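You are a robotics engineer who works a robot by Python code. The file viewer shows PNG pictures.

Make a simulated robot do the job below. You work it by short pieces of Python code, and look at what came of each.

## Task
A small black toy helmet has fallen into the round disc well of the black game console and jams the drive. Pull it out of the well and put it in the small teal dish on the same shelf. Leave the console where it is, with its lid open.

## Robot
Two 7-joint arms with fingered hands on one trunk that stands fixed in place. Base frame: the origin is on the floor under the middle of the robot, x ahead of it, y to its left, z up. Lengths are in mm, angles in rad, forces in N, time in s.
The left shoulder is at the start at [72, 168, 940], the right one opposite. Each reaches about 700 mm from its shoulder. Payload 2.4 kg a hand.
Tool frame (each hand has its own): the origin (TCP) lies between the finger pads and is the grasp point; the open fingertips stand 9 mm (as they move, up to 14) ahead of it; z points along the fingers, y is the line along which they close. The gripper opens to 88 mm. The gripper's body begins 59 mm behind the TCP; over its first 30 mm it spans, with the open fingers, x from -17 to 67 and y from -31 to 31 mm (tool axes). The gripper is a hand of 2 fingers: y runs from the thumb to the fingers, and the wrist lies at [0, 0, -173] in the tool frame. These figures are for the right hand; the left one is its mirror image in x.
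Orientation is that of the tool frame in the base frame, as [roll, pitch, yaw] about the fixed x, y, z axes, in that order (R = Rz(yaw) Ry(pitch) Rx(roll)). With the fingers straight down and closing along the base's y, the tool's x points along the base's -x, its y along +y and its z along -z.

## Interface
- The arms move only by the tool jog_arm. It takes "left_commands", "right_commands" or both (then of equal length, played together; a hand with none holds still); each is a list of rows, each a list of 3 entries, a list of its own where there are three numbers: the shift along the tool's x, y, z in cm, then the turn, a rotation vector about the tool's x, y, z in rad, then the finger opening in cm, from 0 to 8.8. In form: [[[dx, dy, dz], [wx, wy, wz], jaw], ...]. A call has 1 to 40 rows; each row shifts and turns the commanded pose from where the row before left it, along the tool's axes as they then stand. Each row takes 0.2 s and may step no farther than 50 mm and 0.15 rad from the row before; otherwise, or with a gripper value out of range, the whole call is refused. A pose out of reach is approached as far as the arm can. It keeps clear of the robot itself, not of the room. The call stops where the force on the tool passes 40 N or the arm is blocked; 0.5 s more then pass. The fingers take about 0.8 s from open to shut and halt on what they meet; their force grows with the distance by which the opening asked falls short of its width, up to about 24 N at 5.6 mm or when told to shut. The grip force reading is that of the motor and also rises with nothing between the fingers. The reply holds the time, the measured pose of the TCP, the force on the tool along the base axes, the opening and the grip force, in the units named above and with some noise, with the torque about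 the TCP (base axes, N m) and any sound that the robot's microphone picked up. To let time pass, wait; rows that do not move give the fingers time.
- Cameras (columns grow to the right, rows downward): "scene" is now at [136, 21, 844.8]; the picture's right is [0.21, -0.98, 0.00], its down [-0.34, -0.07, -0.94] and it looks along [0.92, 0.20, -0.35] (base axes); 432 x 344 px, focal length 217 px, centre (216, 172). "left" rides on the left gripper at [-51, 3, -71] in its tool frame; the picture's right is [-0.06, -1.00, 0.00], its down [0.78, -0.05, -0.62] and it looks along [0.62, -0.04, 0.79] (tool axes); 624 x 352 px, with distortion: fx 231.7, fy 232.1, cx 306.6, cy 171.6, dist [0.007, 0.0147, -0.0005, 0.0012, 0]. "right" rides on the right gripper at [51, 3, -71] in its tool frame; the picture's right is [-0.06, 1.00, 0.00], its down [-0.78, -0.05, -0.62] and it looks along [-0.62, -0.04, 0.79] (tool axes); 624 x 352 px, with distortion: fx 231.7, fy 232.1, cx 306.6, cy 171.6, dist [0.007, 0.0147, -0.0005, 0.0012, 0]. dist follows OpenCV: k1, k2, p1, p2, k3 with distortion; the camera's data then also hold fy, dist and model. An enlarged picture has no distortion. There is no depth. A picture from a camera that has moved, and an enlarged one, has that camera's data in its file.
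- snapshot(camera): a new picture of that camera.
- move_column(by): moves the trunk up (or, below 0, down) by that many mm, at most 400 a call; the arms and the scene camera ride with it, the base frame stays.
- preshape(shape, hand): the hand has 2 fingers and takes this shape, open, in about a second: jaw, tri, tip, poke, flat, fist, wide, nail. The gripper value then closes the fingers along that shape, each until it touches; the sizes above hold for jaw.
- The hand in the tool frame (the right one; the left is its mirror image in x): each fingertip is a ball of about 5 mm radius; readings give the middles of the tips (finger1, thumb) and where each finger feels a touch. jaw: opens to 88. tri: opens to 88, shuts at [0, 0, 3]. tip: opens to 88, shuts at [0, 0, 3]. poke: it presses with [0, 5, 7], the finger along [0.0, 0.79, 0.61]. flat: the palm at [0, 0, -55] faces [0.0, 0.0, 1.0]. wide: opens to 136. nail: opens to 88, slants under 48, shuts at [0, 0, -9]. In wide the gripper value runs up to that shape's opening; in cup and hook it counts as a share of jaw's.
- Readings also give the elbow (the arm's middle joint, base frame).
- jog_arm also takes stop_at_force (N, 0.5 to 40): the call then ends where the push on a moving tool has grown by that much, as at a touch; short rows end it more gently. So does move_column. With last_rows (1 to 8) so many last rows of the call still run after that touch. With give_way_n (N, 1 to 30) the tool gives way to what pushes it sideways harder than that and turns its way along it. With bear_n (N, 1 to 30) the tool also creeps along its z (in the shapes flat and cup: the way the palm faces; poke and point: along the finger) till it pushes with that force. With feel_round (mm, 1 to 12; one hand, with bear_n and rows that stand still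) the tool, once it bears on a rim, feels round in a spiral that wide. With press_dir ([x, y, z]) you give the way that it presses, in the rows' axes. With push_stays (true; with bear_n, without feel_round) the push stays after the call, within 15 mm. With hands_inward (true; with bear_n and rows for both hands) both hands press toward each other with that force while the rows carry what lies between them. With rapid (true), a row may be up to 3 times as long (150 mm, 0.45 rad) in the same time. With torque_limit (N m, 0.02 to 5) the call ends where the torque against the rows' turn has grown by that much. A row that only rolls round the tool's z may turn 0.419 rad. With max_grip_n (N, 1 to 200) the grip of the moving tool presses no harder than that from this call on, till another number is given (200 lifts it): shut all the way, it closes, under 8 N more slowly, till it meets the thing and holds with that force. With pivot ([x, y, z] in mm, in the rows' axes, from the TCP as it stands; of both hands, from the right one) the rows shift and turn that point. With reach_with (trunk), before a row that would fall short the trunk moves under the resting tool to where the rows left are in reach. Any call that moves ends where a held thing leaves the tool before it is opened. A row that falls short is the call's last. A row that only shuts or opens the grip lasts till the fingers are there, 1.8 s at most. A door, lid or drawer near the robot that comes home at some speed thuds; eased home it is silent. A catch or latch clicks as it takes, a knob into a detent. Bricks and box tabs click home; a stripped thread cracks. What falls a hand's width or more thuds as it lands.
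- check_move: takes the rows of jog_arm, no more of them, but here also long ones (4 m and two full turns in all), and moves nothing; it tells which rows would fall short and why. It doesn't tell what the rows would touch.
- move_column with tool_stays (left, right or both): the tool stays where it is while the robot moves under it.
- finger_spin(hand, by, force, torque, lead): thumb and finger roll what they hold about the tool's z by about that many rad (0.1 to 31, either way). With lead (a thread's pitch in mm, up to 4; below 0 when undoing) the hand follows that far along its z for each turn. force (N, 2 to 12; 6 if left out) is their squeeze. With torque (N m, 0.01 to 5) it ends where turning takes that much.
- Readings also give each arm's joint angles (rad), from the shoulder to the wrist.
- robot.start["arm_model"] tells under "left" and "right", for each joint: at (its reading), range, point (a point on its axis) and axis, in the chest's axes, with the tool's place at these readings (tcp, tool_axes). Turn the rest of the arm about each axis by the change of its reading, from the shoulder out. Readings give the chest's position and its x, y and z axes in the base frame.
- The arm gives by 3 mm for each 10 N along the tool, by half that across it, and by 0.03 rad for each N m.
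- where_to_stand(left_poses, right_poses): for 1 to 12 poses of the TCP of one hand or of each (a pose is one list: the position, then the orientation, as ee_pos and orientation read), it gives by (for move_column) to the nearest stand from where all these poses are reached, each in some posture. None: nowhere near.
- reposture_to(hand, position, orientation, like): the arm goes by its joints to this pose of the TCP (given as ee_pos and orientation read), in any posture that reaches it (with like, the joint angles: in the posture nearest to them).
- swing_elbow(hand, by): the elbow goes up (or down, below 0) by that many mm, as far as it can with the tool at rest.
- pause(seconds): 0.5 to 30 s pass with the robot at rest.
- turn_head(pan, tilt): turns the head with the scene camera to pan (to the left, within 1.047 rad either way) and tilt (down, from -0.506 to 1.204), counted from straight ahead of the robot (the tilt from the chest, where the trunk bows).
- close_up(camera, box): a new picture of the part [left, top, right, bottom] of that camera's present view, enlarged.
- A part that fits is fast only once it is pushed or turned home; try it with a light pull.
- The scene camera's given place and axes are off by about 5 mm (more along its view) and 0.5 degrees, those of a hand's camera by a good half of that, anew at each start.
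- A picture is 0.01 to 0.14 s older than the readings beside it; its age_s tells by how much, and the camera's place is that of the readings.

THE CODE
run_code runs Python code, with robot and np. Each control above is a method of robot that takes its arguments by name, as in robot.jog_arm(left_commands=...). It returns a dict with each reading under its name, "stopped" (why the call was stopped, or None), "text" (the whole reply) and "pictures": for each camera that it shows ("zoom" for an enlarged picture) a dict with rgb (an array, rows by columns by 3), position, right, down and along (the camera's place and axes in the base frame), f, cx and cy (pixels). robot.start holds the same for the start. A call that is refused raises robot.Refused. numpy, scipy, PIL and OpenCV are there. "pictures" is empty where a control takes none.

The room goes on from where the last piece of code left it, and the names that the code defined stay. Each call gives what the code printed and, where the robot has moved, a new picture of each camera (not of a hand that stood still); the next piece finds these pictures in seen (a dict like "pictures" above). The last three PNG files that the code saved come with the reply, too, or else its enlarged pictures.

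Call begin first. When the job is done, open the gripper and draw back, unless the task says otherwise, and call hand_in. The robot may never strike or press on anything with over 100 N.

Request:
begin()

```text
The code runs in /workdir/runs/start0.
time: 0.0
left_ee_pos: [345.8, 252.4, 1049.2]
left_orientation: [-3.141, -0.001, 3.141]
left_force: [0.4, -0.7, 0.0]
left_ft_torque: [0.02, 0.02, 0.02]
left_width: 88.0
left_grasp_force: 0.0
left_shape: jaw
left_fingertips: [[0.4, 49.1, 4.0], [-0.1, -49.5, 3.2]]
left_joint angles: [2.939, 0.927, -2.07, 1.609, -0.894, 2.014, -0.906]
left_elbow: [157.0, 370.1, 1101.9]
right_ee_pos: [355.5, -39.6, 977.2]
right_orientation: [-3.14, 0.0, -3.142]
right_force: [0.2, 0.5, -0.8]
right_ft_torque: [-0.01, -0.02, 0.01]
right_width: 88.2
right_grasp_force: 0.1
right_shape: jaw
right_fingertips: [[0.3, 49.2, 4.1], [0.3, -49.2, 2.8]]
right_joint angles: [2.119, 0.436, -1.176, 1.768, 2.014, -2.009, -0.079]
right_elbow: [309.1, -260.3, 1038.2]
trunk travel left (down, up): [-173.0, 677.0]
chest position: [56.4, 0.7, 944.8]
chest axes: [[0.9774, -0.0002, -0.2112], [0.0, 1.0, -0.0008], [0.2112, 0.0008, 0.9774]]
head pan, tilt: [0.213, 0.354]
at 0 s; pictures: scene, right, left
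```

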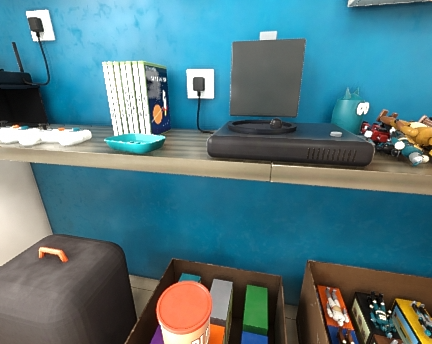

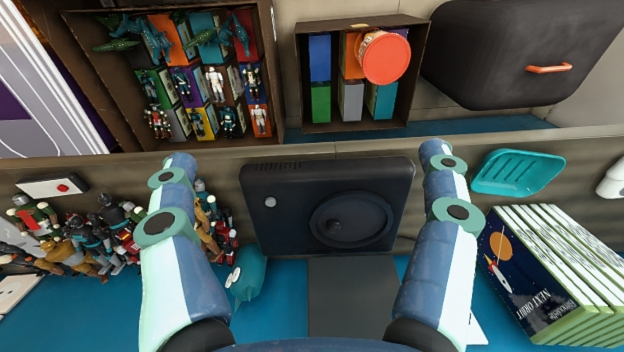

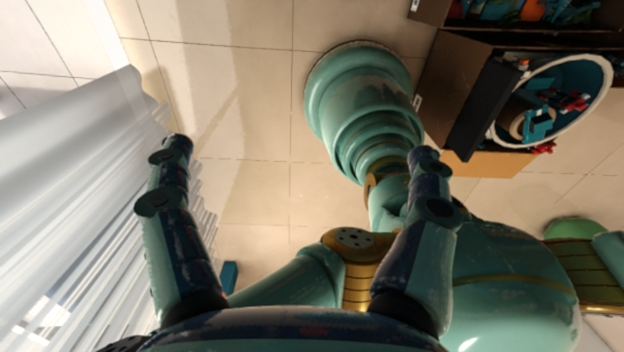

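```python
import numpy as np
from PIL import Image
for k,p in robot.start['pictures'].items():
    print(k,{a:b for a,b in p.items() if a!='rgb'})
print(robot.start['arm_model'])
a=robot.close_up(camera='right',box=[290,170,410,270])
b=robot.close_up(camera='scene',box=[200,90,320,170])
print(a['text'])
print({a:b for a,b in a['pictures']['zoom'].items() if a!='rgb'})
```

```text
scene {'position': array([136. ,  21. , 844.8]), 'right': array([ 0.2108, -0.9775,  0.    ]), 'down': array([-0.343 , -0.0739, -0.9364]), 'along': array([ 0.9154,  0.1974, -0.3508]), 'f': 216.9, 'cx': 216.0, 'cy': 172.0, 'age_s': 0.036}
right {'position': array([ 303.9,  -36. , 1046. ]), 'right': array([ 0.0612,  0.9981, -0.0025]), 'down': array([ 0.7848, -0.0465,  0.618 ]), 'along': array([ 0.6167, -0.0397, -0.7861]), 'f': 231.7, 'cx': 306.6, 'cy': 171.6, 'fy': 232.1, 'dist': array([ 0.007 ,  0.0147, -0.0005,  0.0012,  0.    ]), 'model': 'radial', 'age_s': 0.023}
left {'position': array([ 396.7,  255. , 1120.9]), 'right': array([ 0.0637, -0.998 ,  0.0012]), 'down': array([-0.7827, -0.0492,  0.6205]), 'along': array([-0.6192, -0.0405, -0.7842]), 'f': 231.7, 'cx': 306.6, 'cy': 171.6, 'fy': 232.1, 'dist': array([ 0.007 ,  0.0147, -0.0005,  0.0012,  0.    ]), 'model': 'radial', 'age_s': 0.033}
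{'left': {'at': [2.93879, 0.92677, -2.06979, 1.60937, -0.89326, 2.01324, -0.90565], 'range': [[-1.15192, 2.96706], [-0.40143, 2.56563], [-2.56563, 2.56563], [0.03491, 2.51327], [-2.86234, 2.86234], [-2.00713, 2.00713], [-3.00197, 3.00197]], 'point': [[16.3, 103.0, -0.1], [16.3, 167.1, 0.0], [25.9, 231.9, 47.8], [65.0, 368.7, 175.6], [117.1, 345.5, 237.9], [219.4, 250.7, 334.7], [231.2, 250.8, 281.0]], 'axis': [[0.0002, -1.0, -0.0008], [-0.9803, -0.0003, 0.1977], [-0.1186, -0.7992, -0.5893], [0.785, 0.2879, -0.5485], [-0.603, 0.5581, -0.57], [0.6027, 0.7868, 0.1328], [-0.2141, -0.0008, 0.9768]], 'slides': [False, False, False, False, False, False, False], 'tcp': [256.5, 250.9, 165.6], 'tool_axes': [[-0.9768, 0.0, -0.2141], [-0.0002, 1.0, 0.0008], [0.2141, 0.0008, -0.9768]]}, 'right': {'at': [2.11796, 0.43686, -1.176, 1.76767, 2.01359, -2.0094, -0.07837], 'range': [[-1.15192, 2.96706], [-0.40143, 2.56563], [-2.56563, 2.56563], [0.03491, 2.51327], [-2.86234, 2.86234], [-2.00713, 2.00713], [-3.00197, 3.00197]], 'point': [[16.3, -104.5, -0.2], [16.3, -168.6, -0.3], [79.0, -202.9, 38.2], [228.7, -260.1, 142.6], [248.4, -194.9, 192.5], [244.6, -41.7, 265.5], [256.4, -41.7, 211.8]], 'axis': [[0.0002, -1.0, -0.0008], [0.5236, 0.0008, -0.8519], [0.772, -0.4233, 0.4741], [-0.6219, -0.3492, 0.7009], [-0.0225, 0.9026, 0.4298], [0.9737, -0.0777, 0.2141], [0.2147, 0.0, -0.9767]], 'slides': [False, False, False, False, False, False, False], 'tcp': [281.7, -41.7, 96.4], 'tool_axes': [[-0.9767, -0.0006, -0.2147], [-0.0006, 1.0, -0.0002], [0.2147, 0.0, -0.9767]]}}
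3.51 times; it has an f, cx and cy of its own
{'position': array([ 303.9,  -36. , 1046. ]), 'right': array([ 0.0612,  0.9981, -0.0025]), 'down': array([ 0.7848, -0.0465,  0.618 ]), 'along': array([ 0.6167, -0.0397, -0.7861]), 'f': 813.7, 'cx': 160.2, 'cy': 5.4, 'age_s': 0.023}
at 0 s; pictures: 002_zoom.png, 003_zoom.png
```

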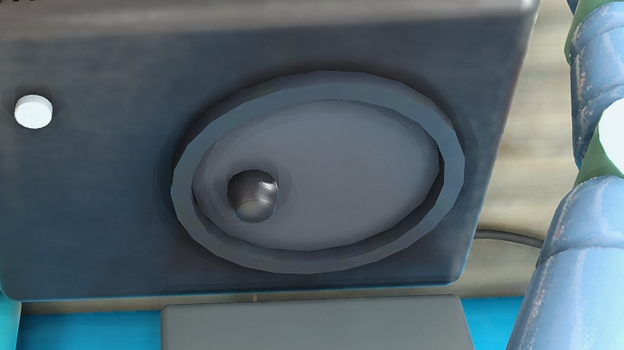

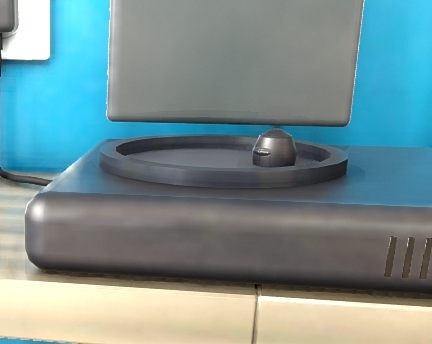

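```python
import cv2
from scipy.spatial.transform import Rotation as Rot
def ray(p,u,v):
    if 'dist' in p and p.get('dist') is not None:
        K=np.array([[p['f'],0,p['cx']],[0,p.get('fy',p['f']),p['cy']],[0,0,1]])
        x,y=cv2.undistortPoints(np.array([[[u,v]]],float),K,np.array(p['dist'],float))[0,0]
    else:
        x,y=(u-p['cx'])/p['f'],(v-p['cy'])/p['f']
    d=x*np.array(p['right'])+y*np.array(p['down'])+np.array(p['along'])
    return np.array(p['position'],float),d/np.linalg.norm(d)
def tri(*rs):
    A=np.zeros((3,3));b=np.zeros(3)
    for o,d in rs:
        M=np.eye(3)-np.outer(d,d);A+=M;b+=M@o
    x=np.linalg.solve(A,b)
    return x.round(1),[round(float(np.linalg.norm(np.cross(x-o,d))),1) for o,d in rs]
def onz(p,u,v,z):
    o,d=ray(p,u,v);return (o+d*(z-o[2])/d[2]).round(1)
def proj(p,X):
    d=np.array(X,float)-p['position'];z=d@p['along']
    return np.array([p['cx']+p['f']*(d@p['right'])/z,p['cy']+p.get('fy',p['f'])*(d@p['down'])/z])
za=a['pictures']['zoom'];zb=b['pictures']['zoom']
print('helmet',tri(ray(za,252,196),ray(zb,274,149)))
print('ring L',tri(ray(za,464,163),ray(zb,99,150)))
print('ring R',tri(ray(za,171,195),ray(zb,348,153)))
print('lid LL',tri(ray(za,458,295),ray(zb,107,120)))
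print('lid LR',tri(ray(za,161,307),ray(zb,350,125)))
S=robot.start['pictures']
print('button',tri(ray(za,33,112),ray(S['scene'],336,133)))
print('dish',tri(ray(S['right'],517,172),ray(S['scene'],135,140)))
c=robot.close_up(camera='scene',box=[250,105,300,145])
d=robot.close_up(camera='right',box=[305,205,365,245])
e=robot.close_up(camera='scene',box=[90,110,190,180])
```

```text
helmet (array([644.5,  -8.2, 775.8]), [1.6, 1.6])
ring L (array([627.1,  98.3, 774.1]), [2.1, 2.1])
ring R (array([641.6, -50.9, 775.3]), [0.9, 0.9])
lid LL (array([733.2, 110.1, 781.4]), [1.7, 1.7])
lid LR (array([733.8, -62.2, 782.2]), [0.3, 0.3])
button (array([ 581.7, -114.3,  770.4]), [0.7, 0.7])
dish (array([564.6, 295.9, 741.2]), [2.0, 2.0])
at 0 s; pictures: 004_zoom.png, 005_zoom.png, 006_zoom.png
```

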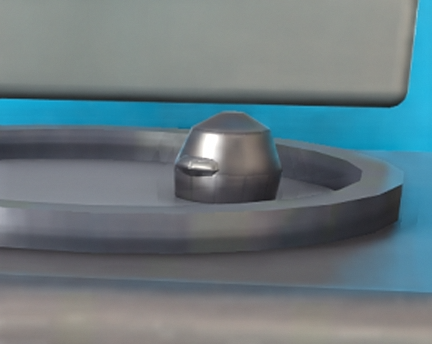

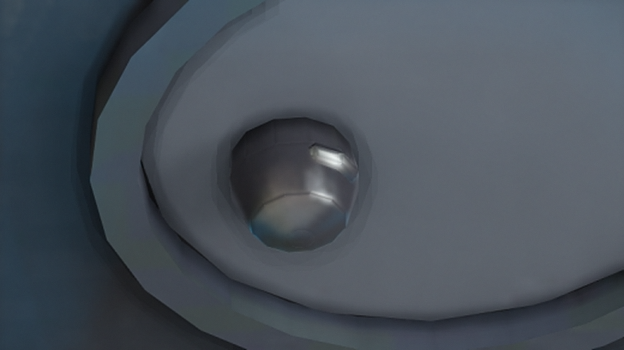

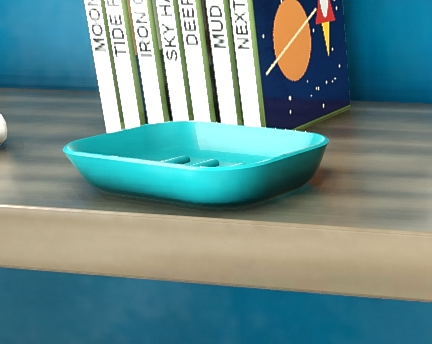

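```python
def RR(o): return Rot.from_euler('xyz',o).as_matrix()
def eul(R): return Rot.from_matrix(R).as_euler('xyz').tolist()
def mkR(tilt,az,hand,flip=False):
    # fingers lean forward by tilt from straight down, toward azimuth az ; camera on the upper/robot side unless flip
    z=np.array([np.sin(tilt)*np.cos(az),np.sin(tilt)*np.sin(az),-np.cos(tilt)])
    y=np.array([-np.sin(az),np.cos(az),0])
    if (hand=='left')!=flip: y=-y
    x=np.cross(y,z)
    return np.column_stack([x,y,z])
for hand in ['left','right']:
  for flip in [False,True]:
    for t in [0,15,30,45]:
        az=(-0.25,0.2) if hand=='left' else (0.25,0.7)
        poses=[[644,-8,776]+eul(mkR(np.radians(t),az[0],hand,flip)),[644,-8,830]+eul(mkR(np.radians(t),az[0],hand,flip)),[565,296,745]+eul(mkR(np.radians(t),az[1],hand,flip))]
        r=robot.where_to_stand(**{hand+'_poses':poses})
        print(hand,flip,t,r['text'])
```

```text
left False 0 by: None
left False 15 by: None
left False 30 by: None
left False 45 by: -100.0
left True 0 by: None
left True 15 by: None
left True 30 by: None
left True 45 by: -100.0
right False 0 by: None
right False 15 by: None
right False 30 by: None
right False 45 by: None
right True 0 by: None
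right True 15 by: None
right True 30 by: None
right True 45 by: None
at 0 s; pictures: scene
```

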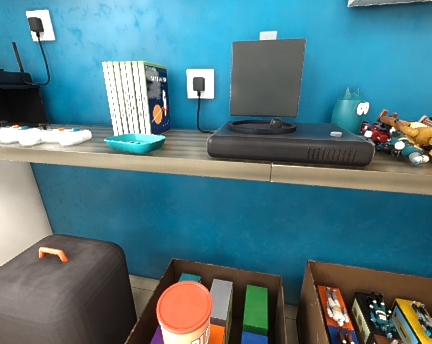

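```python
for hand in ['left','right']:
    for t in [25,30,35,40,45,50,55,60,70]:
        az=(-0.28,0.2) if hand=='left' else (0.25,0.7)
        out=[]
        for P,aa in [([644,-8,776],az[0]),([630,-8,830],az[0]),([565,296,745],az[1])]:
            r=robot.where_to_stand(**{hand+'_poses':[P+eul(mkR(np.radians(t),aa,hand))]})
            out.append(r['text'].split('\n')[0])
        print(hand,t,out)
```

```text
left 25 ['by: None', 'by: None', 'by: -100.0']
left 30 ['by: None', 'by: None', 'by: -100.0']
left 35 ['by: -100.0', 'by: -100.0', 'by: 0.0']
left 40 ['by: -100.0', 'by: -100.0', 'by: 0.0']
left 45 ['by: -100.0', 'by: -100.0', 'by: 0.0']
left 50 ['by: -100.0', 'by: -100.0', 'by: 0.0']
left 55 ['by: -100.0', 'by: -100.0', 'by: 0.0']
left 60 ['by: -100.0', 'by: -100.0', 'by: 0.0']
left 70 ['by: -100.0', 'by: -100.0', 'by: 0.0']
right 25 ['by: None', 'by: None', 'by: None']
right 30 ['by: -100.0', 'by: 0.0', 'by: None']
right 35 ['by: -100.0', 'by: -100.0', 'by: None']
right 40 ['by: -100.0', 'by: -100.0', 'by: None']
right 45 ['by: -100.0', 'by: -100.0', 'by: None']
right 50 ['by: -100.0', 'by: -100.0', 'by: None']
right 55 ['by: -100.0', 'by: -100.0', 'by: None']
right 60 ['by: -100.0', 'by: -100.0', 'by: None']
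right 70 ['by: -100.0', 'by: 0.0', 'by: None']
at 0 s; pictures: scene
```

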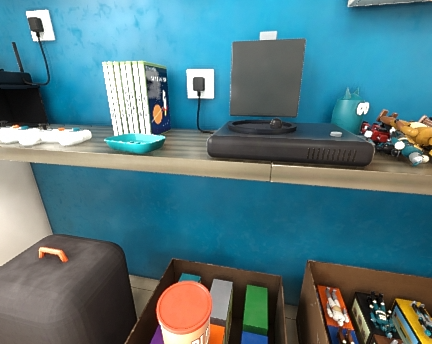

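```python
st=dict(robot.start)
def upd(r):
    global st
    for k,v in r.items():
        if k not in('text','pictures'): st[k]=v
    return r
def pose(h): return np.array(st[h+'_ee_pos'],float),RR(st[h+'_orientation'])
def rows_to(h,P,R,jaw,step=25,astep=0.1,frm=None):
    p0,R0=frm if frm else pose(h)
    P=np.array(P,float)
    if R is None: R=R0
    w=Rot.from_matrix(R0.T@R).as_rotvec()
    n=max(1,int(np.ceil(max(np.linalg.norm(P-p0)/step,np.linalg.norm(w)/astep))))
    rows=[];Rc=R0
    for i in range(n):
        rows.append([(Rc.T@(P-p0)/n/10).tolist(),(w/n).tolist(),jaw])
        Rc=Rc@Rot.from_rotvec(w/n).as_matrix()
    return rows
def show(r,h):
    print('stopped',r.get('stopped'),{k.replace(h+'_',''):r[k] for k in r if k.startswith(h+'_') and k.split('_',1)[1] in('ee_pos','orientation','force','width','grasp_force','joint angles','elbow','fingertips')})
def go(h,P,R,jaw,step=25,astep=0.1,**kw):
    r=upd(robot.jog_arm(**{h+'_commands':rows_to(h,P,R,jaw,step,astep)},**kw));show(r,h);return r
def chk(h,P,R,jaw=8.8):
    print(robot.check_move(**{h+'_commands':rows_to(h,P,R,jaw)})['text'])
RL=mkR(np.radians(45),-0.4,'left',True)
print(RL)
chk('left',[540,120,930],RL)
chk('left',[560,60,900],RL)
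```

```text
[[-0.65128847  0.38941834  0.65128847]
 [ 0.27536035  0.92106099 -0.27536035]
 [-0.70710678  0.         -0.70710678]]
every row is in reach
left fingertips at the last pose, as now bent (base frame): [[560.0, 164.0, 929.0], [521.0, 73.0, 929.0]]
every row is in reach
left fingertips at the last pose, as now bent (base frame): [[580.0, 104.0, 899.0], [541.0, 13.0, 899.0]]
at 0 s; pictures: scene
```

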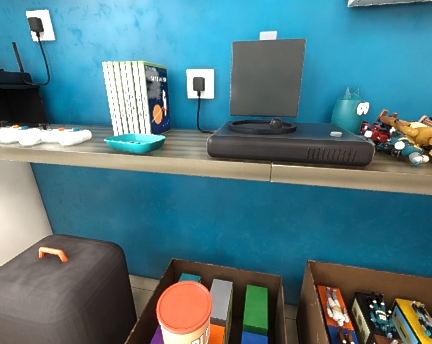

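```python
go('right',[370,-170,990],None,8.8)
RD=mkR(np.radians(45),0.0,'left',True)
chk('left',[510,260,900],RD)
r=go('left',[510,260,900],RD,8.8)
```

```text
stopped None {'ee_pos': [368.1, -173.2, 989.2], 'orientation': [-3.14, -0.002, -3.142], 'force': [0.8, 0.0, 0.5], 'width': 88.2, 'grasp_force': 0.1, 'fingertips': [[0.3, 49.2, 4.1], [1.0, -49.8, 3.4]], 'joint angles': [2.306, 0.853, -1.401, 1.787, 2.07, -2.021, -0.49], 'elbow': [242.5, -351.4, 1044.3]}
every row is in reach
left fingertips at the last pose, as now bent (base frame): [[510.0, 309.0, 899.0], [511.0, 210.0, 899.0]]
stopped None {'ee_pos': [507.5, 259.2, 900.2], 'orientation': [3.139, 0.788, 3.139], 'force': [-0.9, 0.1, -0.1], 'width': 88.0, 'grasp_force': 0.1, 'fingertips': [[0.4, 49.1, 4.0], [-0.1, -49.5, 3.2]], 'joint angles': [2.391, 1.185, -1.981, 1.972, -1.892, 1.077, -0.688], 'elbow': [182.7, 410.3, 999.1]}
at 5 s; pictures: scene, right, left
```

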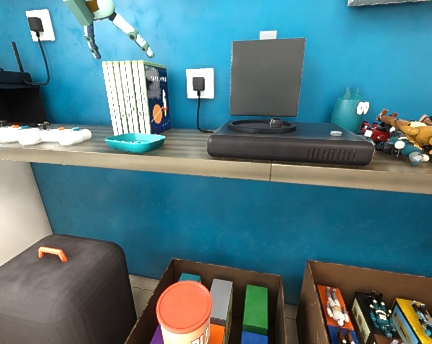

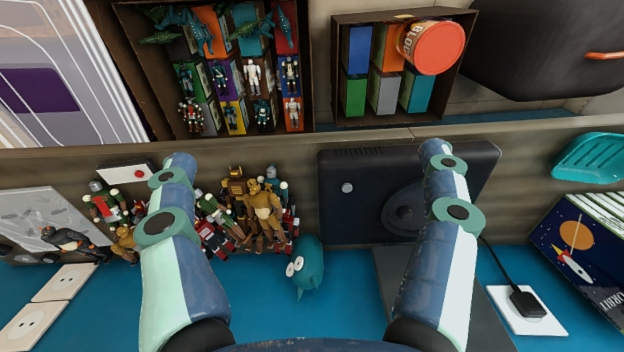

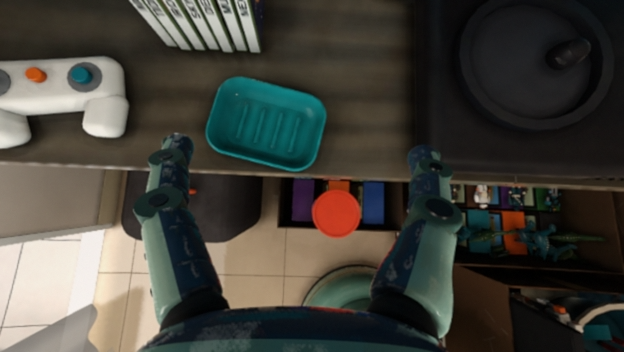

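```python
L1=seen['left'];
z1=robot.close_up(camera='left',box=[190,65,340,180])['pictures']['zoom']
z2=robot.close_up(camera='left',box=[520,20,620,90])['pictures']['zoom']
zc=c['pictures']['zoom'];zd=d['pictures']['zoom'];ze=e['pictures']['zoom']
print(tri(ray(L1,569,53),ray(za,252,196),ray(zb,274,149)))
print(tri(ray(L1,266,122),ray(S['right'],517,172),ray(ze,196,146)))
```

```text
(array([653.5,  -7.6, 771.9]), [1.9, 3.4, 3.0])
(array([572.5, 299.7, 740. ]), [4.4, 5.4, 3.3])
at 5 s; pictures: 086_zoom.png, 087_zoom.png
```

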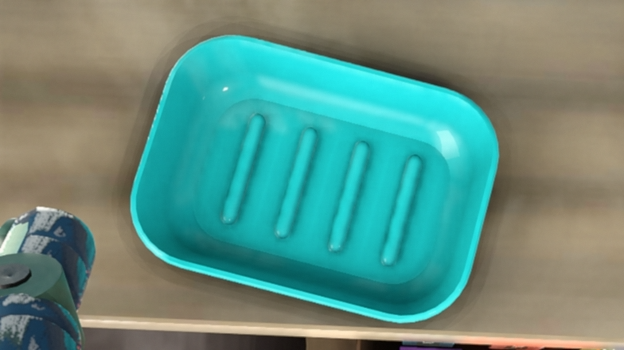

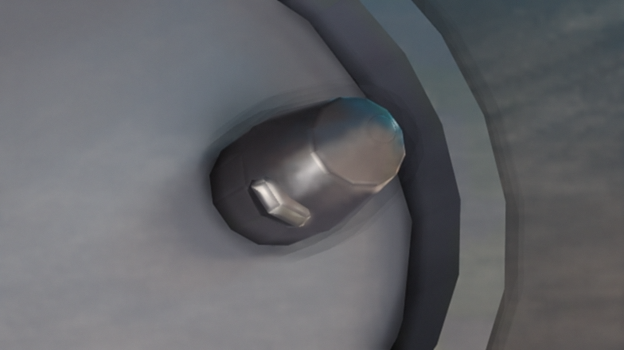

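```python
r=upd(robot.move_column(by=-100,tool_stays='both'));print(r['text'])
```

```text
time: 8.0
left_ee_pos: [507.8, 259.3, 899.9]
left_orientation: [3.139, 0.788, 3.139]
left_force: [1.0, -0.2, 0.4]
left_ft_torque: [0.01, -0.02, 0.01]
left_width: 88.0
left_grasp_force: 0.1
left_shape: jaw
left_fingertips: [[0.4, 49.1, 4.0], [-0.1, -49.5, 3.2]]
left_joint angles: [2.632, 1.15, -1.868, 1.897, -1.686, 1.278, -0.806]
left_elbow: [193.3, 403.5, 943.4]
right_ee_pos: [368.5, -171.9, 990.1]
right_orientation: [-3.14, -0.002, -3.142]
right_force: [-0.6, 0.6, 0.6]
right_ft_torque: [-0.04, 0.0, 0.0]
right_width: 88.2
right_grasp_force: 0.0
right_shape: jaw
right_fingertips: [[0.3, 49.2, 4.1], [1.0, -49.8, 3.4]]
right_joint angles: [2.902, 0.717, -1.859, 1.529, 2.342, -2.011, -0.696]
right_elbow: [209.7, -327.4, 1042.4]
right hand out of reach, approached as far as the arm can: row 1
trunk travel left (down, up): [-87.0, 763.0]
chest position: [76.0, -0.1, 859.2]
chest axes: [[0.9567, -0.0001, -0.2909], [0.0, 1.0, -0.0005], [0.2909, 0.0004, 0.9567]]
head pan, tilt: [0.213, 0.4]
at 8 s; pictures: scene
```

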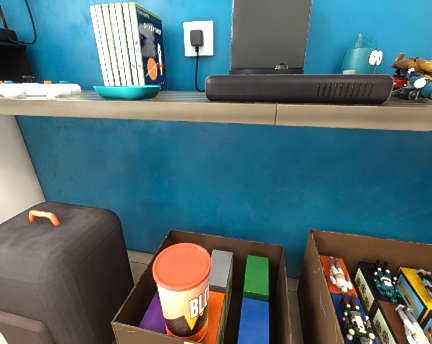

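```python
upd(robot.turn_head(pan=0.2,tilt=0.05))
for t in [35,40,45,50]:
  for az in [-0.3,-0.45]:
    print(t,az);chk('left',[650,-8,772],mkR(np.radians(t),az,'left',True))
zs=robot.close_up(camera='scene',box=[70,110,190,200])['pictures']['zoom']
print({a:b for a,b in zs.items() if a!='rgb'})
```

```text
35 -0.3
every row is in reach
left fingertips at the last pose, as now bent (base frame): [[666.0, 39.0, 769.0], [637.0, -56.0, 770.0]]
35 -0.45
every row is in reach
left fingertips at the last pose, as now bent (base frame): [[673.0, 36.0, 770.0], [630.0, -53.0, 770.0]]
40 -0.3
every row is in reach
left fingertips at the last pose, as now bent (base frame): [[666.0, 39.0, 770.0], [637.0, -56.0, 769.0]]
40 -0.45
every row is in reach
left fingertips at the last pose, as now bent (base frame): [[673.0, 36.0, 770.0], [630.0, -53.0, 770.0]]
45 -0.3
every row is in reach
left fingertips at the last pose, as now bent (base frame): [[667.0, 39.0, 770.0], [638.0, -56.0, 770.0]]
45 -0.45
every row is in reach
left fingertips at the last pose, as now bent (base frame): [[673.0, 36.0, 770.0], [630.0, -54.0, 770.0]]
50 -0.3
every row is in reach
left fingertips at the last pose, as now bent (base frame): [[667.0, 38.0, 770.0], [638.0, -56.0, 770.0]]
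50 -0.45
every row is in reach
left fingertips at the last pose, as now bent (base frame): [[673.0, 36.0, 770.0], [630.0, -54.0, 770.0]]
{'position': array([140. ,  19.6, 757.6]), 'right': array([ 2.006e-01, -9.797e-01, -4.000e-04]), 'down': array([-0.3851, -0.0785, -0.9195]), 'along': array([ 0.9008,  0.1846, -0.393 ]), 'f': 780.7, 'cx': 525.6, 'cy': 233.2, 'age_s': 0.039}
at 9 s; pictures: scene, 099_zoom.png
```

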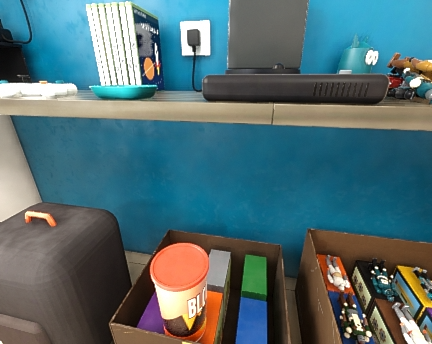

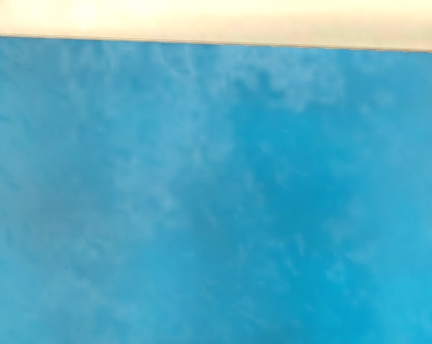

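```python
upd(robot.turn_head(pan=0.2,tilt=-0.3))
zs=robot.close_up(camera='scene',box=[85,150,185,220])['pictures']['zoom']
RG=mkR(np.radians(40),-0.35,'left',True)
H=np.array([650,-8,773.])
r=go('left',[560,120,880],RG,8.8)
L2=r['pictures']['left']
r=go('left',H-RG[:,2]*90,RG,8.8)
L3=r['pictures']['left']
Image.fromarray(zs['rgb']).save('a.png');Image.fromarray(L2['rgb']).save('b.png')
```

```text
stopped None {'ee_pos': [559.0, 120.4, 880.1], 'orientation': [3.138, 0.695, 2.795], 'force': [0.2, -0.2, -0.4], 'width': 88.0, 'grasp_force': 0.1, 'fingertips': [[0.4, 49.1, 4.0], [-0.1, -49.5, 3.2]], 'joint angles': [2.456, 0.744, -1.805, 1.648, -1.51, 1.122, -0.97], 'elbow': [278.9, 331.4, 968.8]}
Traceback (most recent call last):
  File "code10", line 6, in <module>
    L2=r['pictures']['left']
       ~~~~~~~~~~~~~^^^^^^^^
KeyError: 'left'
at 12 s; pictures: scene, left, 102_zoom.png
```

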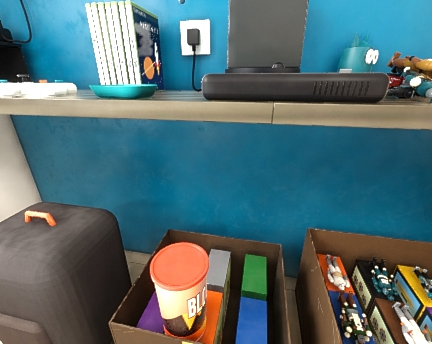

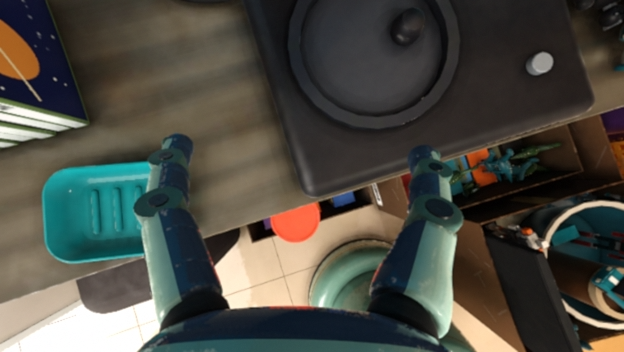

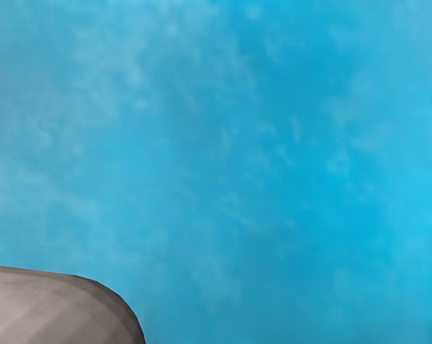

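```python
L2=seen['left']
r=upd(robot.turn_head(pan=0.2,tilt=-0.3));print(r['text'][-400:])
zs=robot.close_up(camera='scene',box=[80,60,170,130])['pictures']['zoom']
z3=robot.close_up(camera='left',box=[365,0,450,60])['pictures']['zoom']
z4=robot.close_up(camera='left',box=[30,150,190,270])['pictures']['zoom']
```

```text
sp_force: 0.1
right_shape: jaw
right_fingertips: [[0.3, 49.2, 4.1], [1.0, -49.8, 3.4]]
right_joint angles: [2.906, 0.716, -1.857, 1.525, 2.344, -2.016, -0.696]
right_elbow: [208.3, -328.2, 1041.6]
trunk travel left (down, up): [-87.0, 763.0]
chest position: [75.7, -0.2, 857.8]
chest axes: [[0.9562, 0.0, -0.2929], [0.0, 1.0, 0.0], [0.2929, 0.0, 0.9562]]
head pan, tilt: [0.202, 0.4]
cut short: leg 1
at 13 s; pictures: scene, 106_zoom.png, 107_zoom.png, 108_zoom.png
```

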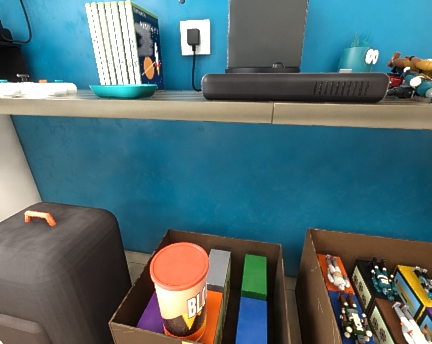

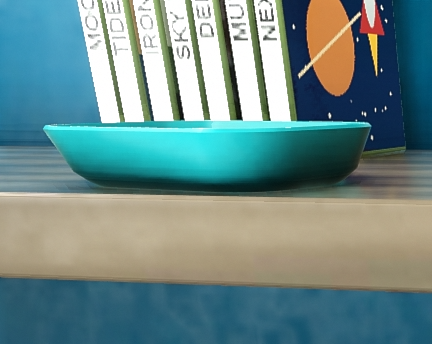

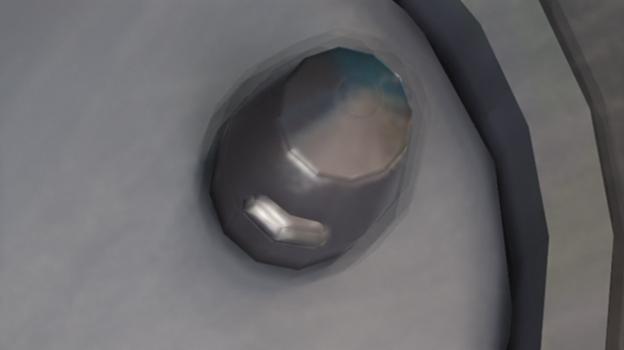

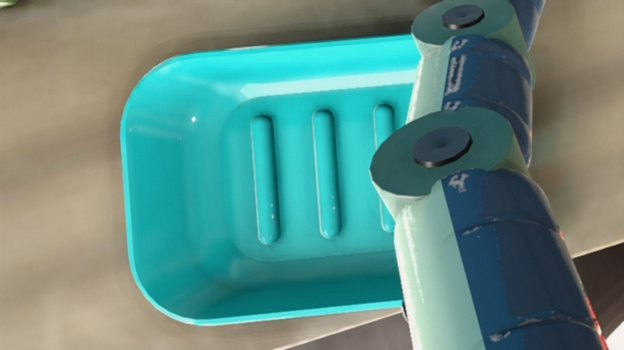

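```python
for n,p,q in [('r1t',(258,118),(262,119)),('r1b',(229,219),(268,239)),('r2t',(310,132),(323,114)),('r2b',(283,233),(330,233))]:
    print(n,tri(ray(z1,*p),ray(z4,*q)))
print('top',tri(ray(z2,372,131),ray(z3,360,96)), tri(ray(z2,372,131),ray(z3,360,96),ray(zc,232,112)))
print('visor',tri(ray(z2,275,208),ray(z3,283,228)),tri(ray(z2,275,208),ray(z3,283,228),ray(zc,199,166),ray(zd,333,157)))
r=go('left',H-RG[:,2]*90,RG,8.8)
z5=robot.close_up(camera='left',box=[240,10,380,110])['pictures']['zoom']
```

```text
r1t (array([602.3, 324.4, 722.3]), [1.2, 1.2])
r1b (array([561.3, 331.7, 724.6]), [1.0, 1.0])
r2t (array([597.9, 304.1, 722.3]), [1.3, 1.3])
r2b (array([557.1, 311.1, 724.7]), [1.0, 1.0])
top (array([653.5,  -6.4, 781.8]), [1.9, 1.9]) (array([652.2,  -5.4, 785.2]), [2.8, 2.1, 3.1])
visor (array([642.5,   3.9, 772.1]), [1.5, 1.5]) (array([643.4,   0.9, 771.3]), [2.4, 2.3, 3.3, 2.3])
stopped None {'ee_pos': [594.5, 10.1, 842.4], 'orientation': [-3.137, 0.696, 2.793], 'force': [-1.0, 0.0, 0.0], 'width': 88.0, 'grasp_force': 0.0, 'fingertips': [[0.4, 49.1, 4.0], [-0.1, -49.5, 3.2]], 'joint angles': [2.321, 0.382, -1.822, 1.419, -1.597, 1.023, -0.808], 'elbow': [327.2, 241.8, 966.6]}
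at 14 s; pictures: scene, left, 111_zoom.png
```

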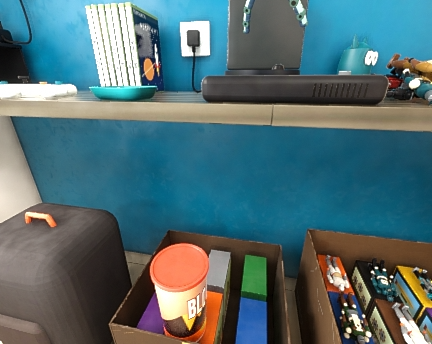

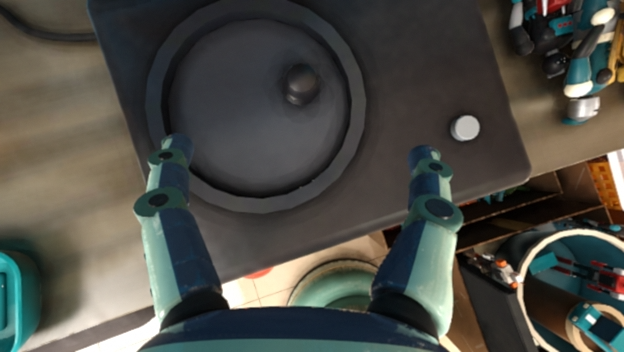

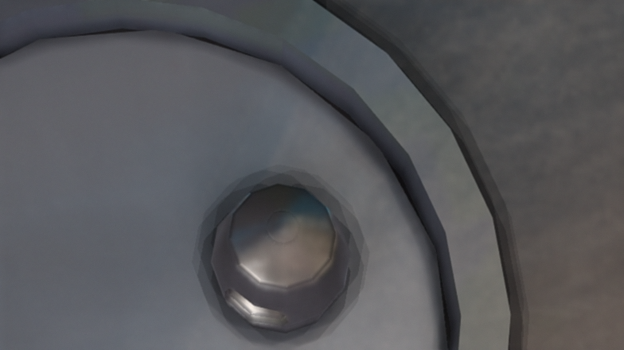

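```python
print('top',tri(ray(z2,372,131),ray(z3,360,96),ray(z5,283,226)),tri(ray(z3,360,96),ray(z5,283,226)))
print('visor',tri(ray(z2,275,208),ray(z3,283,228),ray(z5,250,313)))
H=np.array([652,-8,772.])
r=go('left',H-RG[:,2]*35+[0,0,8],RG,4.4,step=12)
z6=robot.close_up(camera='left',box=[230,60,380,180])['pictures']['zoom']
z7=robot.close_up(camera='scene',box=[245,35,315,90])['pictures']['zoom']
z8=robot.close_up(camera='right',box=[360,170,460,250])['pictures']['zoom']
```

```text
top (array([654.4,  -8.5, 779.7]), [2.3, 1.5, 0.9]) (array([653.6,  -9.1, 778.6]), [0.3, 0.3])
visor (array([643.7,   1.4, 769.5]), [1.9, 1.3, 0.7])
stopped None {'ee_pos': [632.6, 1.5, 808.0], 'orientation': [3.14, 0.701, 2.787], 'force': [-0.5, 0.0, -0.6], 'width': 43.4, 'grasp_force': 0.1, 'fingertips': [[0.0, 27.0, 3.5], [0.4, -27.1, 2.6]], 'joint angles': [2.206, 0.279, -1.834, 1.213, -1.62, 0.949, -0.899], 'elbow': [345.0, 219.8, 940.8]}
at 16 s; pictures: scene, left, 114_zoom.png, 115_zoom.png, 116_zoom.png
```

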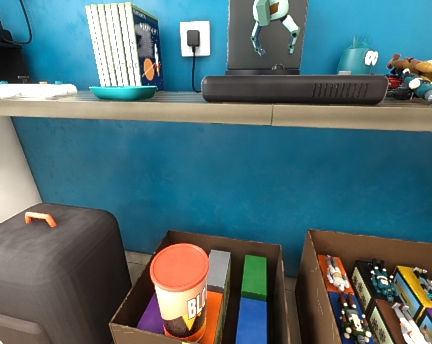

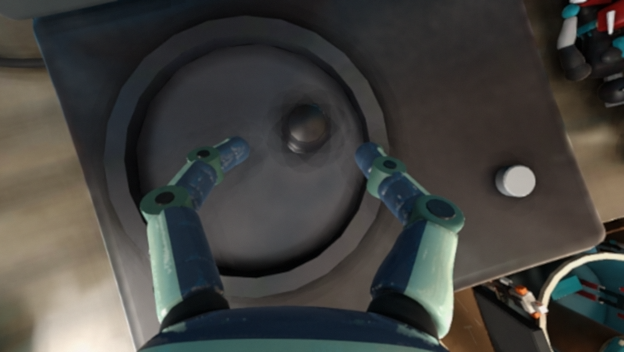

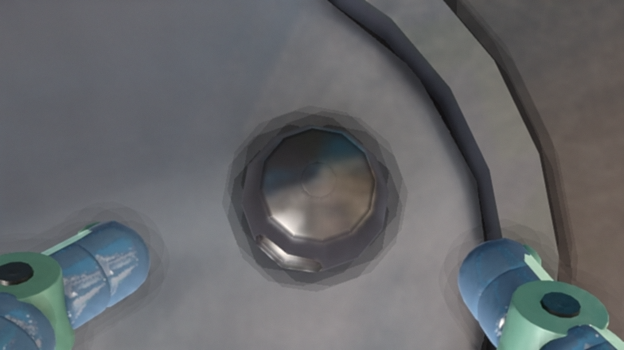

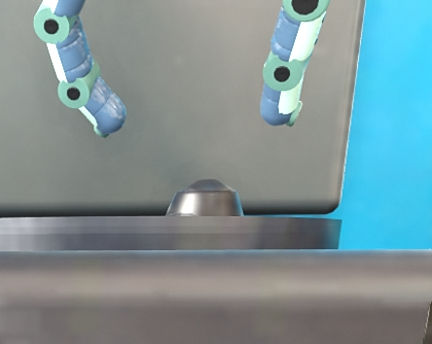

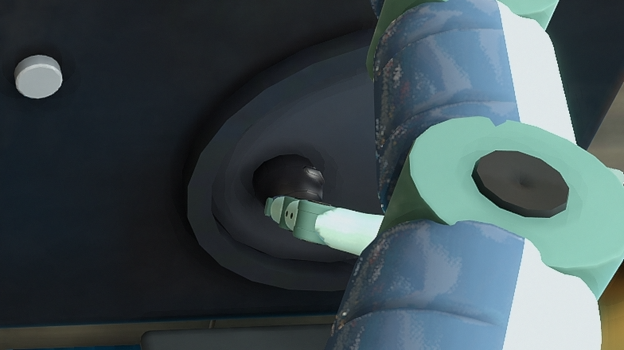

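```python
p,R=pose('left')
tips=[p+R@np.array(t) for t in st['left_fingertips']]
for t in tips: print(t.round(1),'scene',proj(z7,t).round(),'hand',proj(z6,t).round())
print('top',tri(ray(z6,320,178),ray(z3,360,96),ray(z5,283,226)),tri(ray(z6,320,178),ray(z3,360,96)),tri(ray(z6,320,178),ray(z2,372,131)))
for X in [[653,-8,780],[653,-8,770],[653,-8,760]]: print(X,proj(z7,X).round(),proj(z6,X).round())
print('helmet edges',onz(z6,243,200,766),onz(z6,390,197,766),onz(z6,315,273,766),onz(z6,318,125,766))
L4=seen['left']
pts=np.array([onz(L4,u,v,771) for u,v in [(125,160),(250,43),(368,140),(245,277),(330,70),(335,245),(160,80)]])
A=np.c_[2*pts[:,:2],np.ones(len(pts))];s=np.linalg.lstsq(A,(pts[:,:2]**2).sum(1),rcond=None)[0];print('ring',s[:2],np.sqrt(s[2]+s[0]**2+s[1]**2))
```

```text
[644.1  26.1 805.4] scene [109. 121.] hand [ 97. 274.]
[624.5 -24.4 805.7] scene [276. 109.] hand [504. 301.]
top (array([653.7,  -9.1, 778.7]), [0.1, 0.3, 0.3]) (array([653.6,  -9.1, 778.5]), [0.2, 0.2]) (array([654.8,  -8.1, 780.6]), [1.6, 1.6])
[653, -8, 780] [206. 207.] [316. 182.]
[653, -8, 770] [203. 240.] [314. 195.]
[653, -8, 760] [200. 272.] [312. 206.]
helmet edges [656.8   4.9 766. ] [649.1 -22.3 766. ] [639.4  -4.1 766. ] [666.5 -13.3 766. ]
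ring [645.17269902  24.81665313] 63.613311972003125
at 16 s; pictures: none, as the robot has not moved
```

```python
def tipmid():
    p,R=pose('left');return p+R@np.mean(st['left_fingertips'],0)
T=np.array([651.5,-7.5,782.])
r=go('left',T-RG[:,2]*3,RG,3.8,step=5,stop_at_force=4)
print(tipmid())
z6=robot.close_up(camera='left',box=[230,95,380,215])['pictures']['zoom']
z7=robot.close_up(camera='scene',box=[245,35,315,90])['pictures']['zoom']
```

```text
stopped None {'ee_pos': [650.4, -7.9, 783.8], 'orientation': [3.14, 0.701, 2.787], 'force': [0.4, -0.1, -0.6], 'width': 38.0, 'grasp_force': 0.0, 'fingertips': [[0.1, 23.6, 2.8], [0.2, -24.9, 2.7]], 'joint angles': [2.135, 0.208, -1.836, 1.082, -1.625, 0.909, -0.953], 'elbow': [355.3, 197.9, 923.5]}
[651.73231687  -9.08172868 781.60092085]
at 18 s; pictures: scene, left, 119_zoom.png, 120_zoom.png
```

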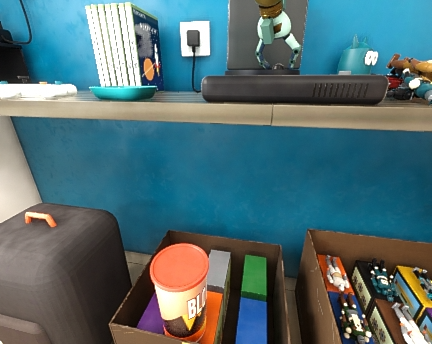

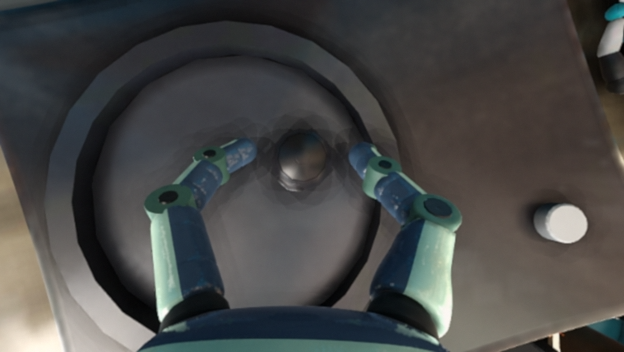

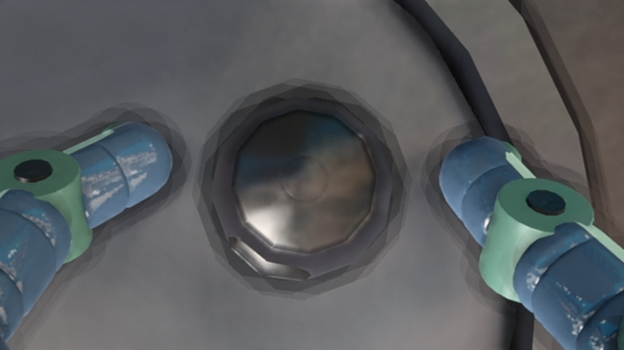

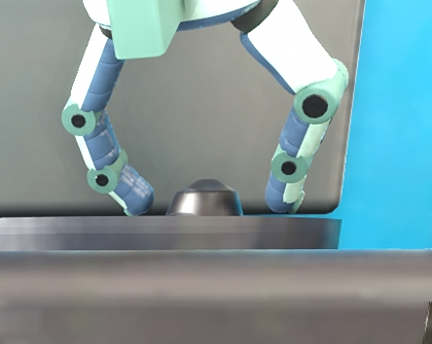

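```python
p,R=pose('left')
fw=np.array([np.cos(-0.35),np.sin(-0.35),0]);lf=np.array([-fw[1],fw[0],0])
r=go('left',p-1.8*fw+0.7*lf+[0,0,-10],R,3.8,step=2.5,stop_at_force=3)
print(tipmid());print(r['text'][:700])
z6=robot.close_up(camera='left',box=[230,95,380,215])['pictures']['zoom']
z7=robot.close_up(camera='scene',box=[245,35,315,90])['pictures']['zoom']
```

```text
stopped None {'ee_pos': [648.8, -5.6, 773.9], 'orientation': [3.14, 0.701, 2.787], 'force': [-0.5, 0.3, 0.7], 'width': 38.0, 'grasp_force': 0.1, 'fingertips': [[0.1, 23.6, 2.8], [0.2, -24.9, 2.7]], 'joint angles': [2.122, 0.223, -1.85, 1.114, -1.649, 0.888, -0.923], 'elbow': [351.7, 204.6, 918.1]}
[650.13231687  -6.78172868 771.70092085]
time: 19.5
left_ee_pos: [648.8, -5.6, 773.9]
left_orientation: [3.14, 0.701, 2.787]
left_force: [-0.5, 0.3, 0.7]
left_ft_torque: [0.02, -0.01, 0.03]
left_width: 38.0
left_grasp_force: 0.1
left_shape: jaw
left_fingertips: [[0.1, 23.6, 2.8], [0.2, -24.9, 2.7]]
left_touch: [[2.4, 23.6, 8.7], -]
left_joint angles: [2.122, 0.223, -1.85, 1.114, -1.649, 0.888, -0.923]
left_elbow: [351.7, 204.6, 918.1]
right_ee_pos: [369.2, -172.3, 990.2]
right_orientation: [-3.14, -0.002, -3.142]
right_force: [0.3, 0.4, -0.7]
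right_ft_torque: [-0.01, 0.02, 0.02]
right_width: 88.2
right_grasp_force: 0.0
right_shape: jaw
right_fingertips: [[0.3, 49.2, 4.1], [1.0, -49.8, 3.4]]
right_joint angles: [2.901, 0.721, -1.861
at 19 s; pictures: scene, left, 123_zoom.png, 124_zoom.png
```

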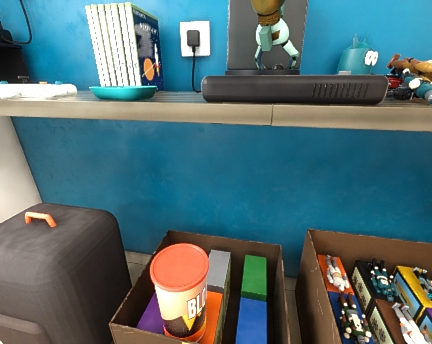

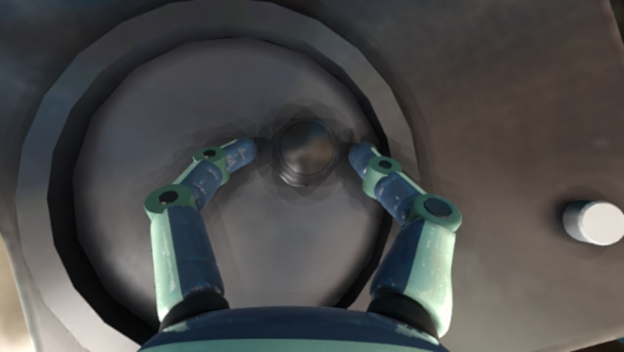

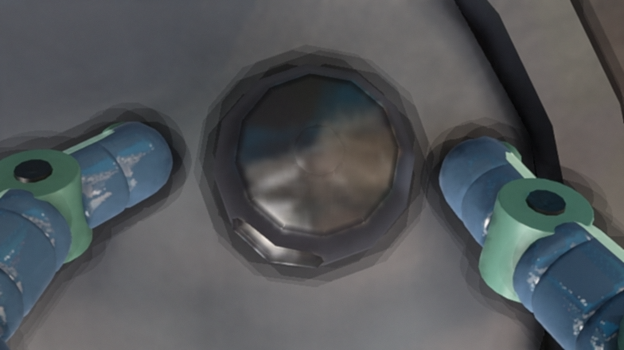

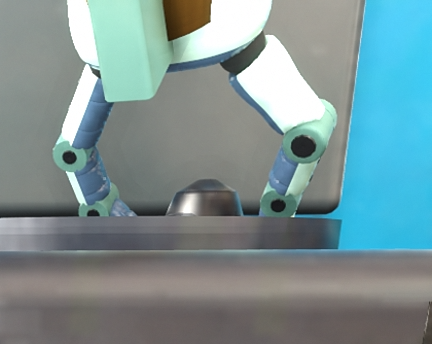

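```python
def rel(d,jaw,n=1,extra=0,**kw):
    p,R=pose('left')
    rows=[[(R.T@np.array(d,float)/n/10).tolist(),[0,0,0],jaw]]*n+[[[0,0,0],[0,0,0],jaw]]*extra
    r=upd(robot.jog_arm(left_commands=rows,**kw));show(r,'left');print('touch',r.get('left_touch'),[l for l in r['text'].split('\n') if not l.startswith(('left_','right_','chest','trunk','head'))]);return r
rel(-1.0*lf+[0,0,0.5],3.8)
rel([0,0,0],0,extra=3,max_grip_n=10)
z6=robot.close_up(camera='left',box=[230,95,380,215])['pictures']['zoom']
```

```text
stopped None {'ee_pos': [647.2, -8.0, 773.3], 'orientation': [3.138, 0.701, 2.787], 'force': [0.5, 0.4, 0.6], 'width': 38.2, 'grasp_force': 0.0, 'fingertips': [[0.1, 23.6, 2.8], [0.2, -24.9, 2.7]], 'joint angles': [2.122, 0.222, -1.85, 1.115, -1.649, 0.89, -0.92], 'elbow': [351.7, 202.7, 920.0]}
touch [[2.9, 25.0, 8.8], None] ['time: 19.9', "left joints allow a turn about the tool's z of: [1.92, -4.014]"]
stopped None {'ee_pos': [647.2, -8.1, 773.8], 'orientation': [3.14, 0.701, 2.787], 'force': [0.2, 0.3, 1.2], 'width': 21.7, 'grasp_force': 4.5, 'fingertips': [[-0.2, 16.0, 2.9], [0.4, -14.9, 3.0]], 'joint angles': [2.124, 0.222, -1.85, 1.115, -1.649, 0.89, -0.922], 'elbow': [351.7, 202.7, 920.0]}
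touch [[0.4, 12.8, 4.2], [0.2, -12.1, 3.3]] ['time: 21.9', "left joints allow a turn about the tool's z of: [1.92, -4.014]"]
at 22 s; pictures: scene, left, 128_zoom.png
```

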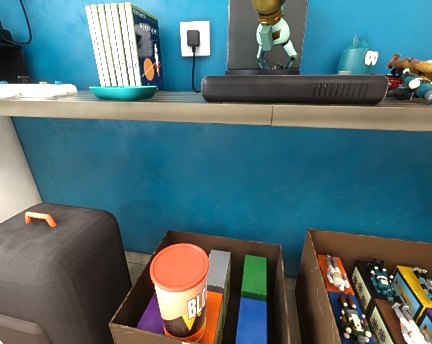

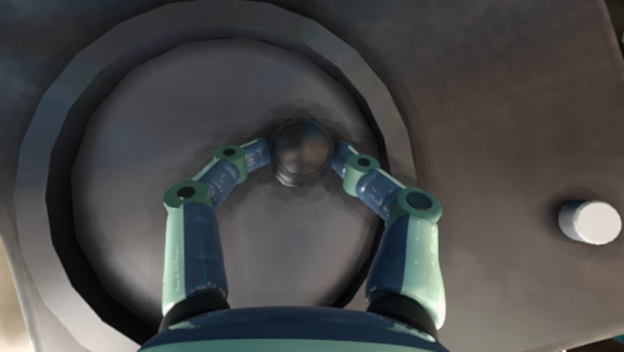

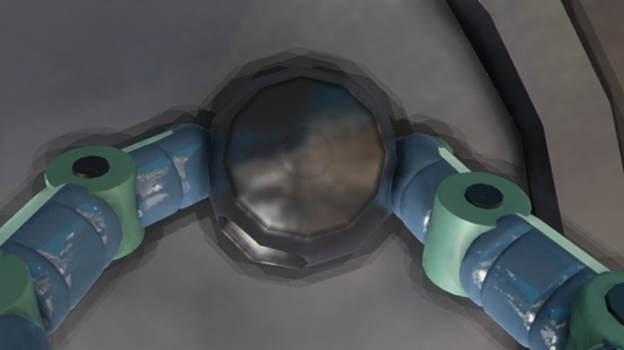

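```python
rel([0,0,8],0,n=4,extra=2,stop_at_force=8)
z6=robot.close_up(camera='left',box=[230,95,380,215])['pictures']['zoom']
z7=robot.close_up(camera='scene',box=[245,35,315,90])['pictures']['zoom']
```

```text
stopped None {'ee_pos': [647.7, -7.9, 782.8], 'orientation': [3.14, 0.701, 2.787], 'force': [-0.5, 0.7, -0.8], 'width': 21.7, 'grasp_force': 4.0, 'fingertips': [[-0.2, 16.0, 2.9], [0.4, -14.9, 3.0]], 'joint angles': [2.135, 0.218, -1.84, 1.103, -1.635, 0.906, -0.937], 'elbow': [351.3, 201.6, 923.4]}
touch [[0.4, 12.8, 4.1], [1.8, -12.0, 2.8]] ['time: 23.3', "left joints allow a turn about the tool's z of: [1.92, -3.84]"]
at 23 s; pictures: scene, left, 131_zoom.png, 132_zoom.png
```

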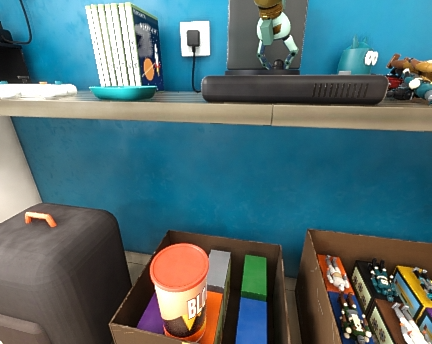

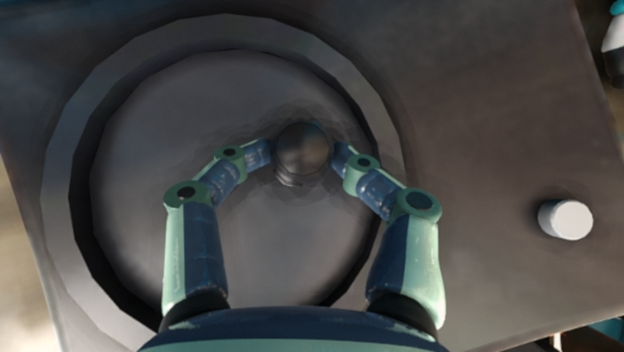

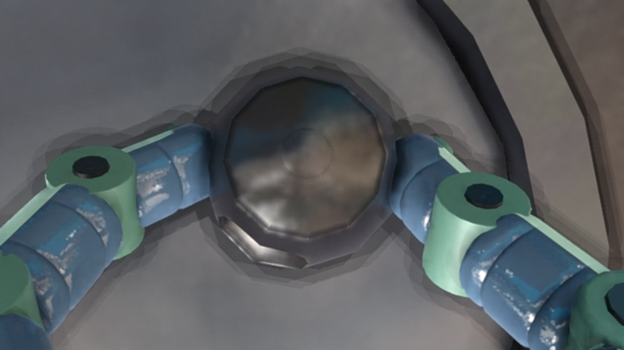

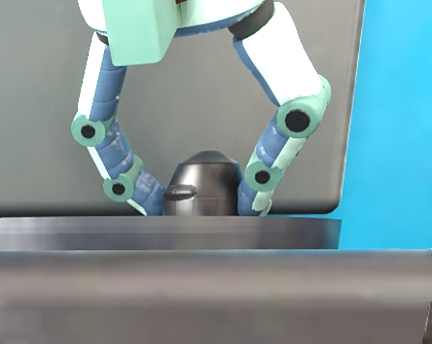

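```python
rel([-5,2,30],0,n=4)
RP=mkR(np.radians(40),-0.2,'left',True)
chk('left',[571,297,740],RP,0)
r=go('left',[585,180,812],RP,0,step=14)
if not r['stopped']:
    r=go('left',[571,297,785],RP,0,step=12)
print(r.get('left_touch'))
z6=robot.close_up(camera='left',box=[200,80,410,240])['pictures']['zoom']
z7=robot.close_up(camera='scene',box=[80,45,170,115])['pictures']['zoom']
```

```text
stopped None {'ee_pos': [643.1, -6.4, 812.3], 'orientation': [3.14, 0.701, 2.787], 'force': [0.4, 0.4, 0.1], 'width': 21.7, 'grasp_force': 4.5, 'fingertips': [[-0.2, 16.0, 2.9], [0.4, -14.9, 3.0]], 'joint angles': [2.187, 0.23, -1.808, 1.112, -1.599, 0.965, -0.96], 'elbow': [346.1, 203.4, 936.4]}
touch [[0.0, 13.2, 3.7], [1.0, -12.6, 2.8]] ['time: 24.6', "left joints allow a turn about the tool's z of: [1.92, -4.014]"]
every row is in reach
left fingertips at the last pose, as now bent (base frame): [[574.0, 313.0, 737.0], [568.0, 283.0, 737.0]]
stopped None {'ee_pos': [582.3, 180.2, 811.3], 'orientation': [-3.139, 0.696, 2.943], 'force': [0.0, -0.9, 0.8], 'width': 21.2, 'grasp_force': 4.4, 'fingertips': [[-0.2, 16.0, 2.9], [0.4, -14.9, 3.0]], 'joint angles': [2.332, 0.855, -1.895, 1.658, -1.682, 1.004, -0.894], 'elbow': [271.6, 352.3, 935.6]}
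stopped None {'ee_pos': [572.8, 298.6, 785.7], 'orientation': [-3.137, 0.696, 2.944], 'force': [-1.1, 0.6, -0.3], 'width': 21.2, 'grasp_force': 4.6, 'fingertips': [[-0.2, 16.0, 2.9], [0.4, -14.9, 3.0]], 'joint angles': [2.283, 1.126, -1.904, 1.587, -1.58, 0.941, -1.278], 'elbow': [220.0, 399.0, 905.0]}
[[0.2, 13.1, 2.9], [0.7, -11.1, 3.0]]
at 31 s; pictures: scene, left, 138_zoom.png, 139_zoom.png
```

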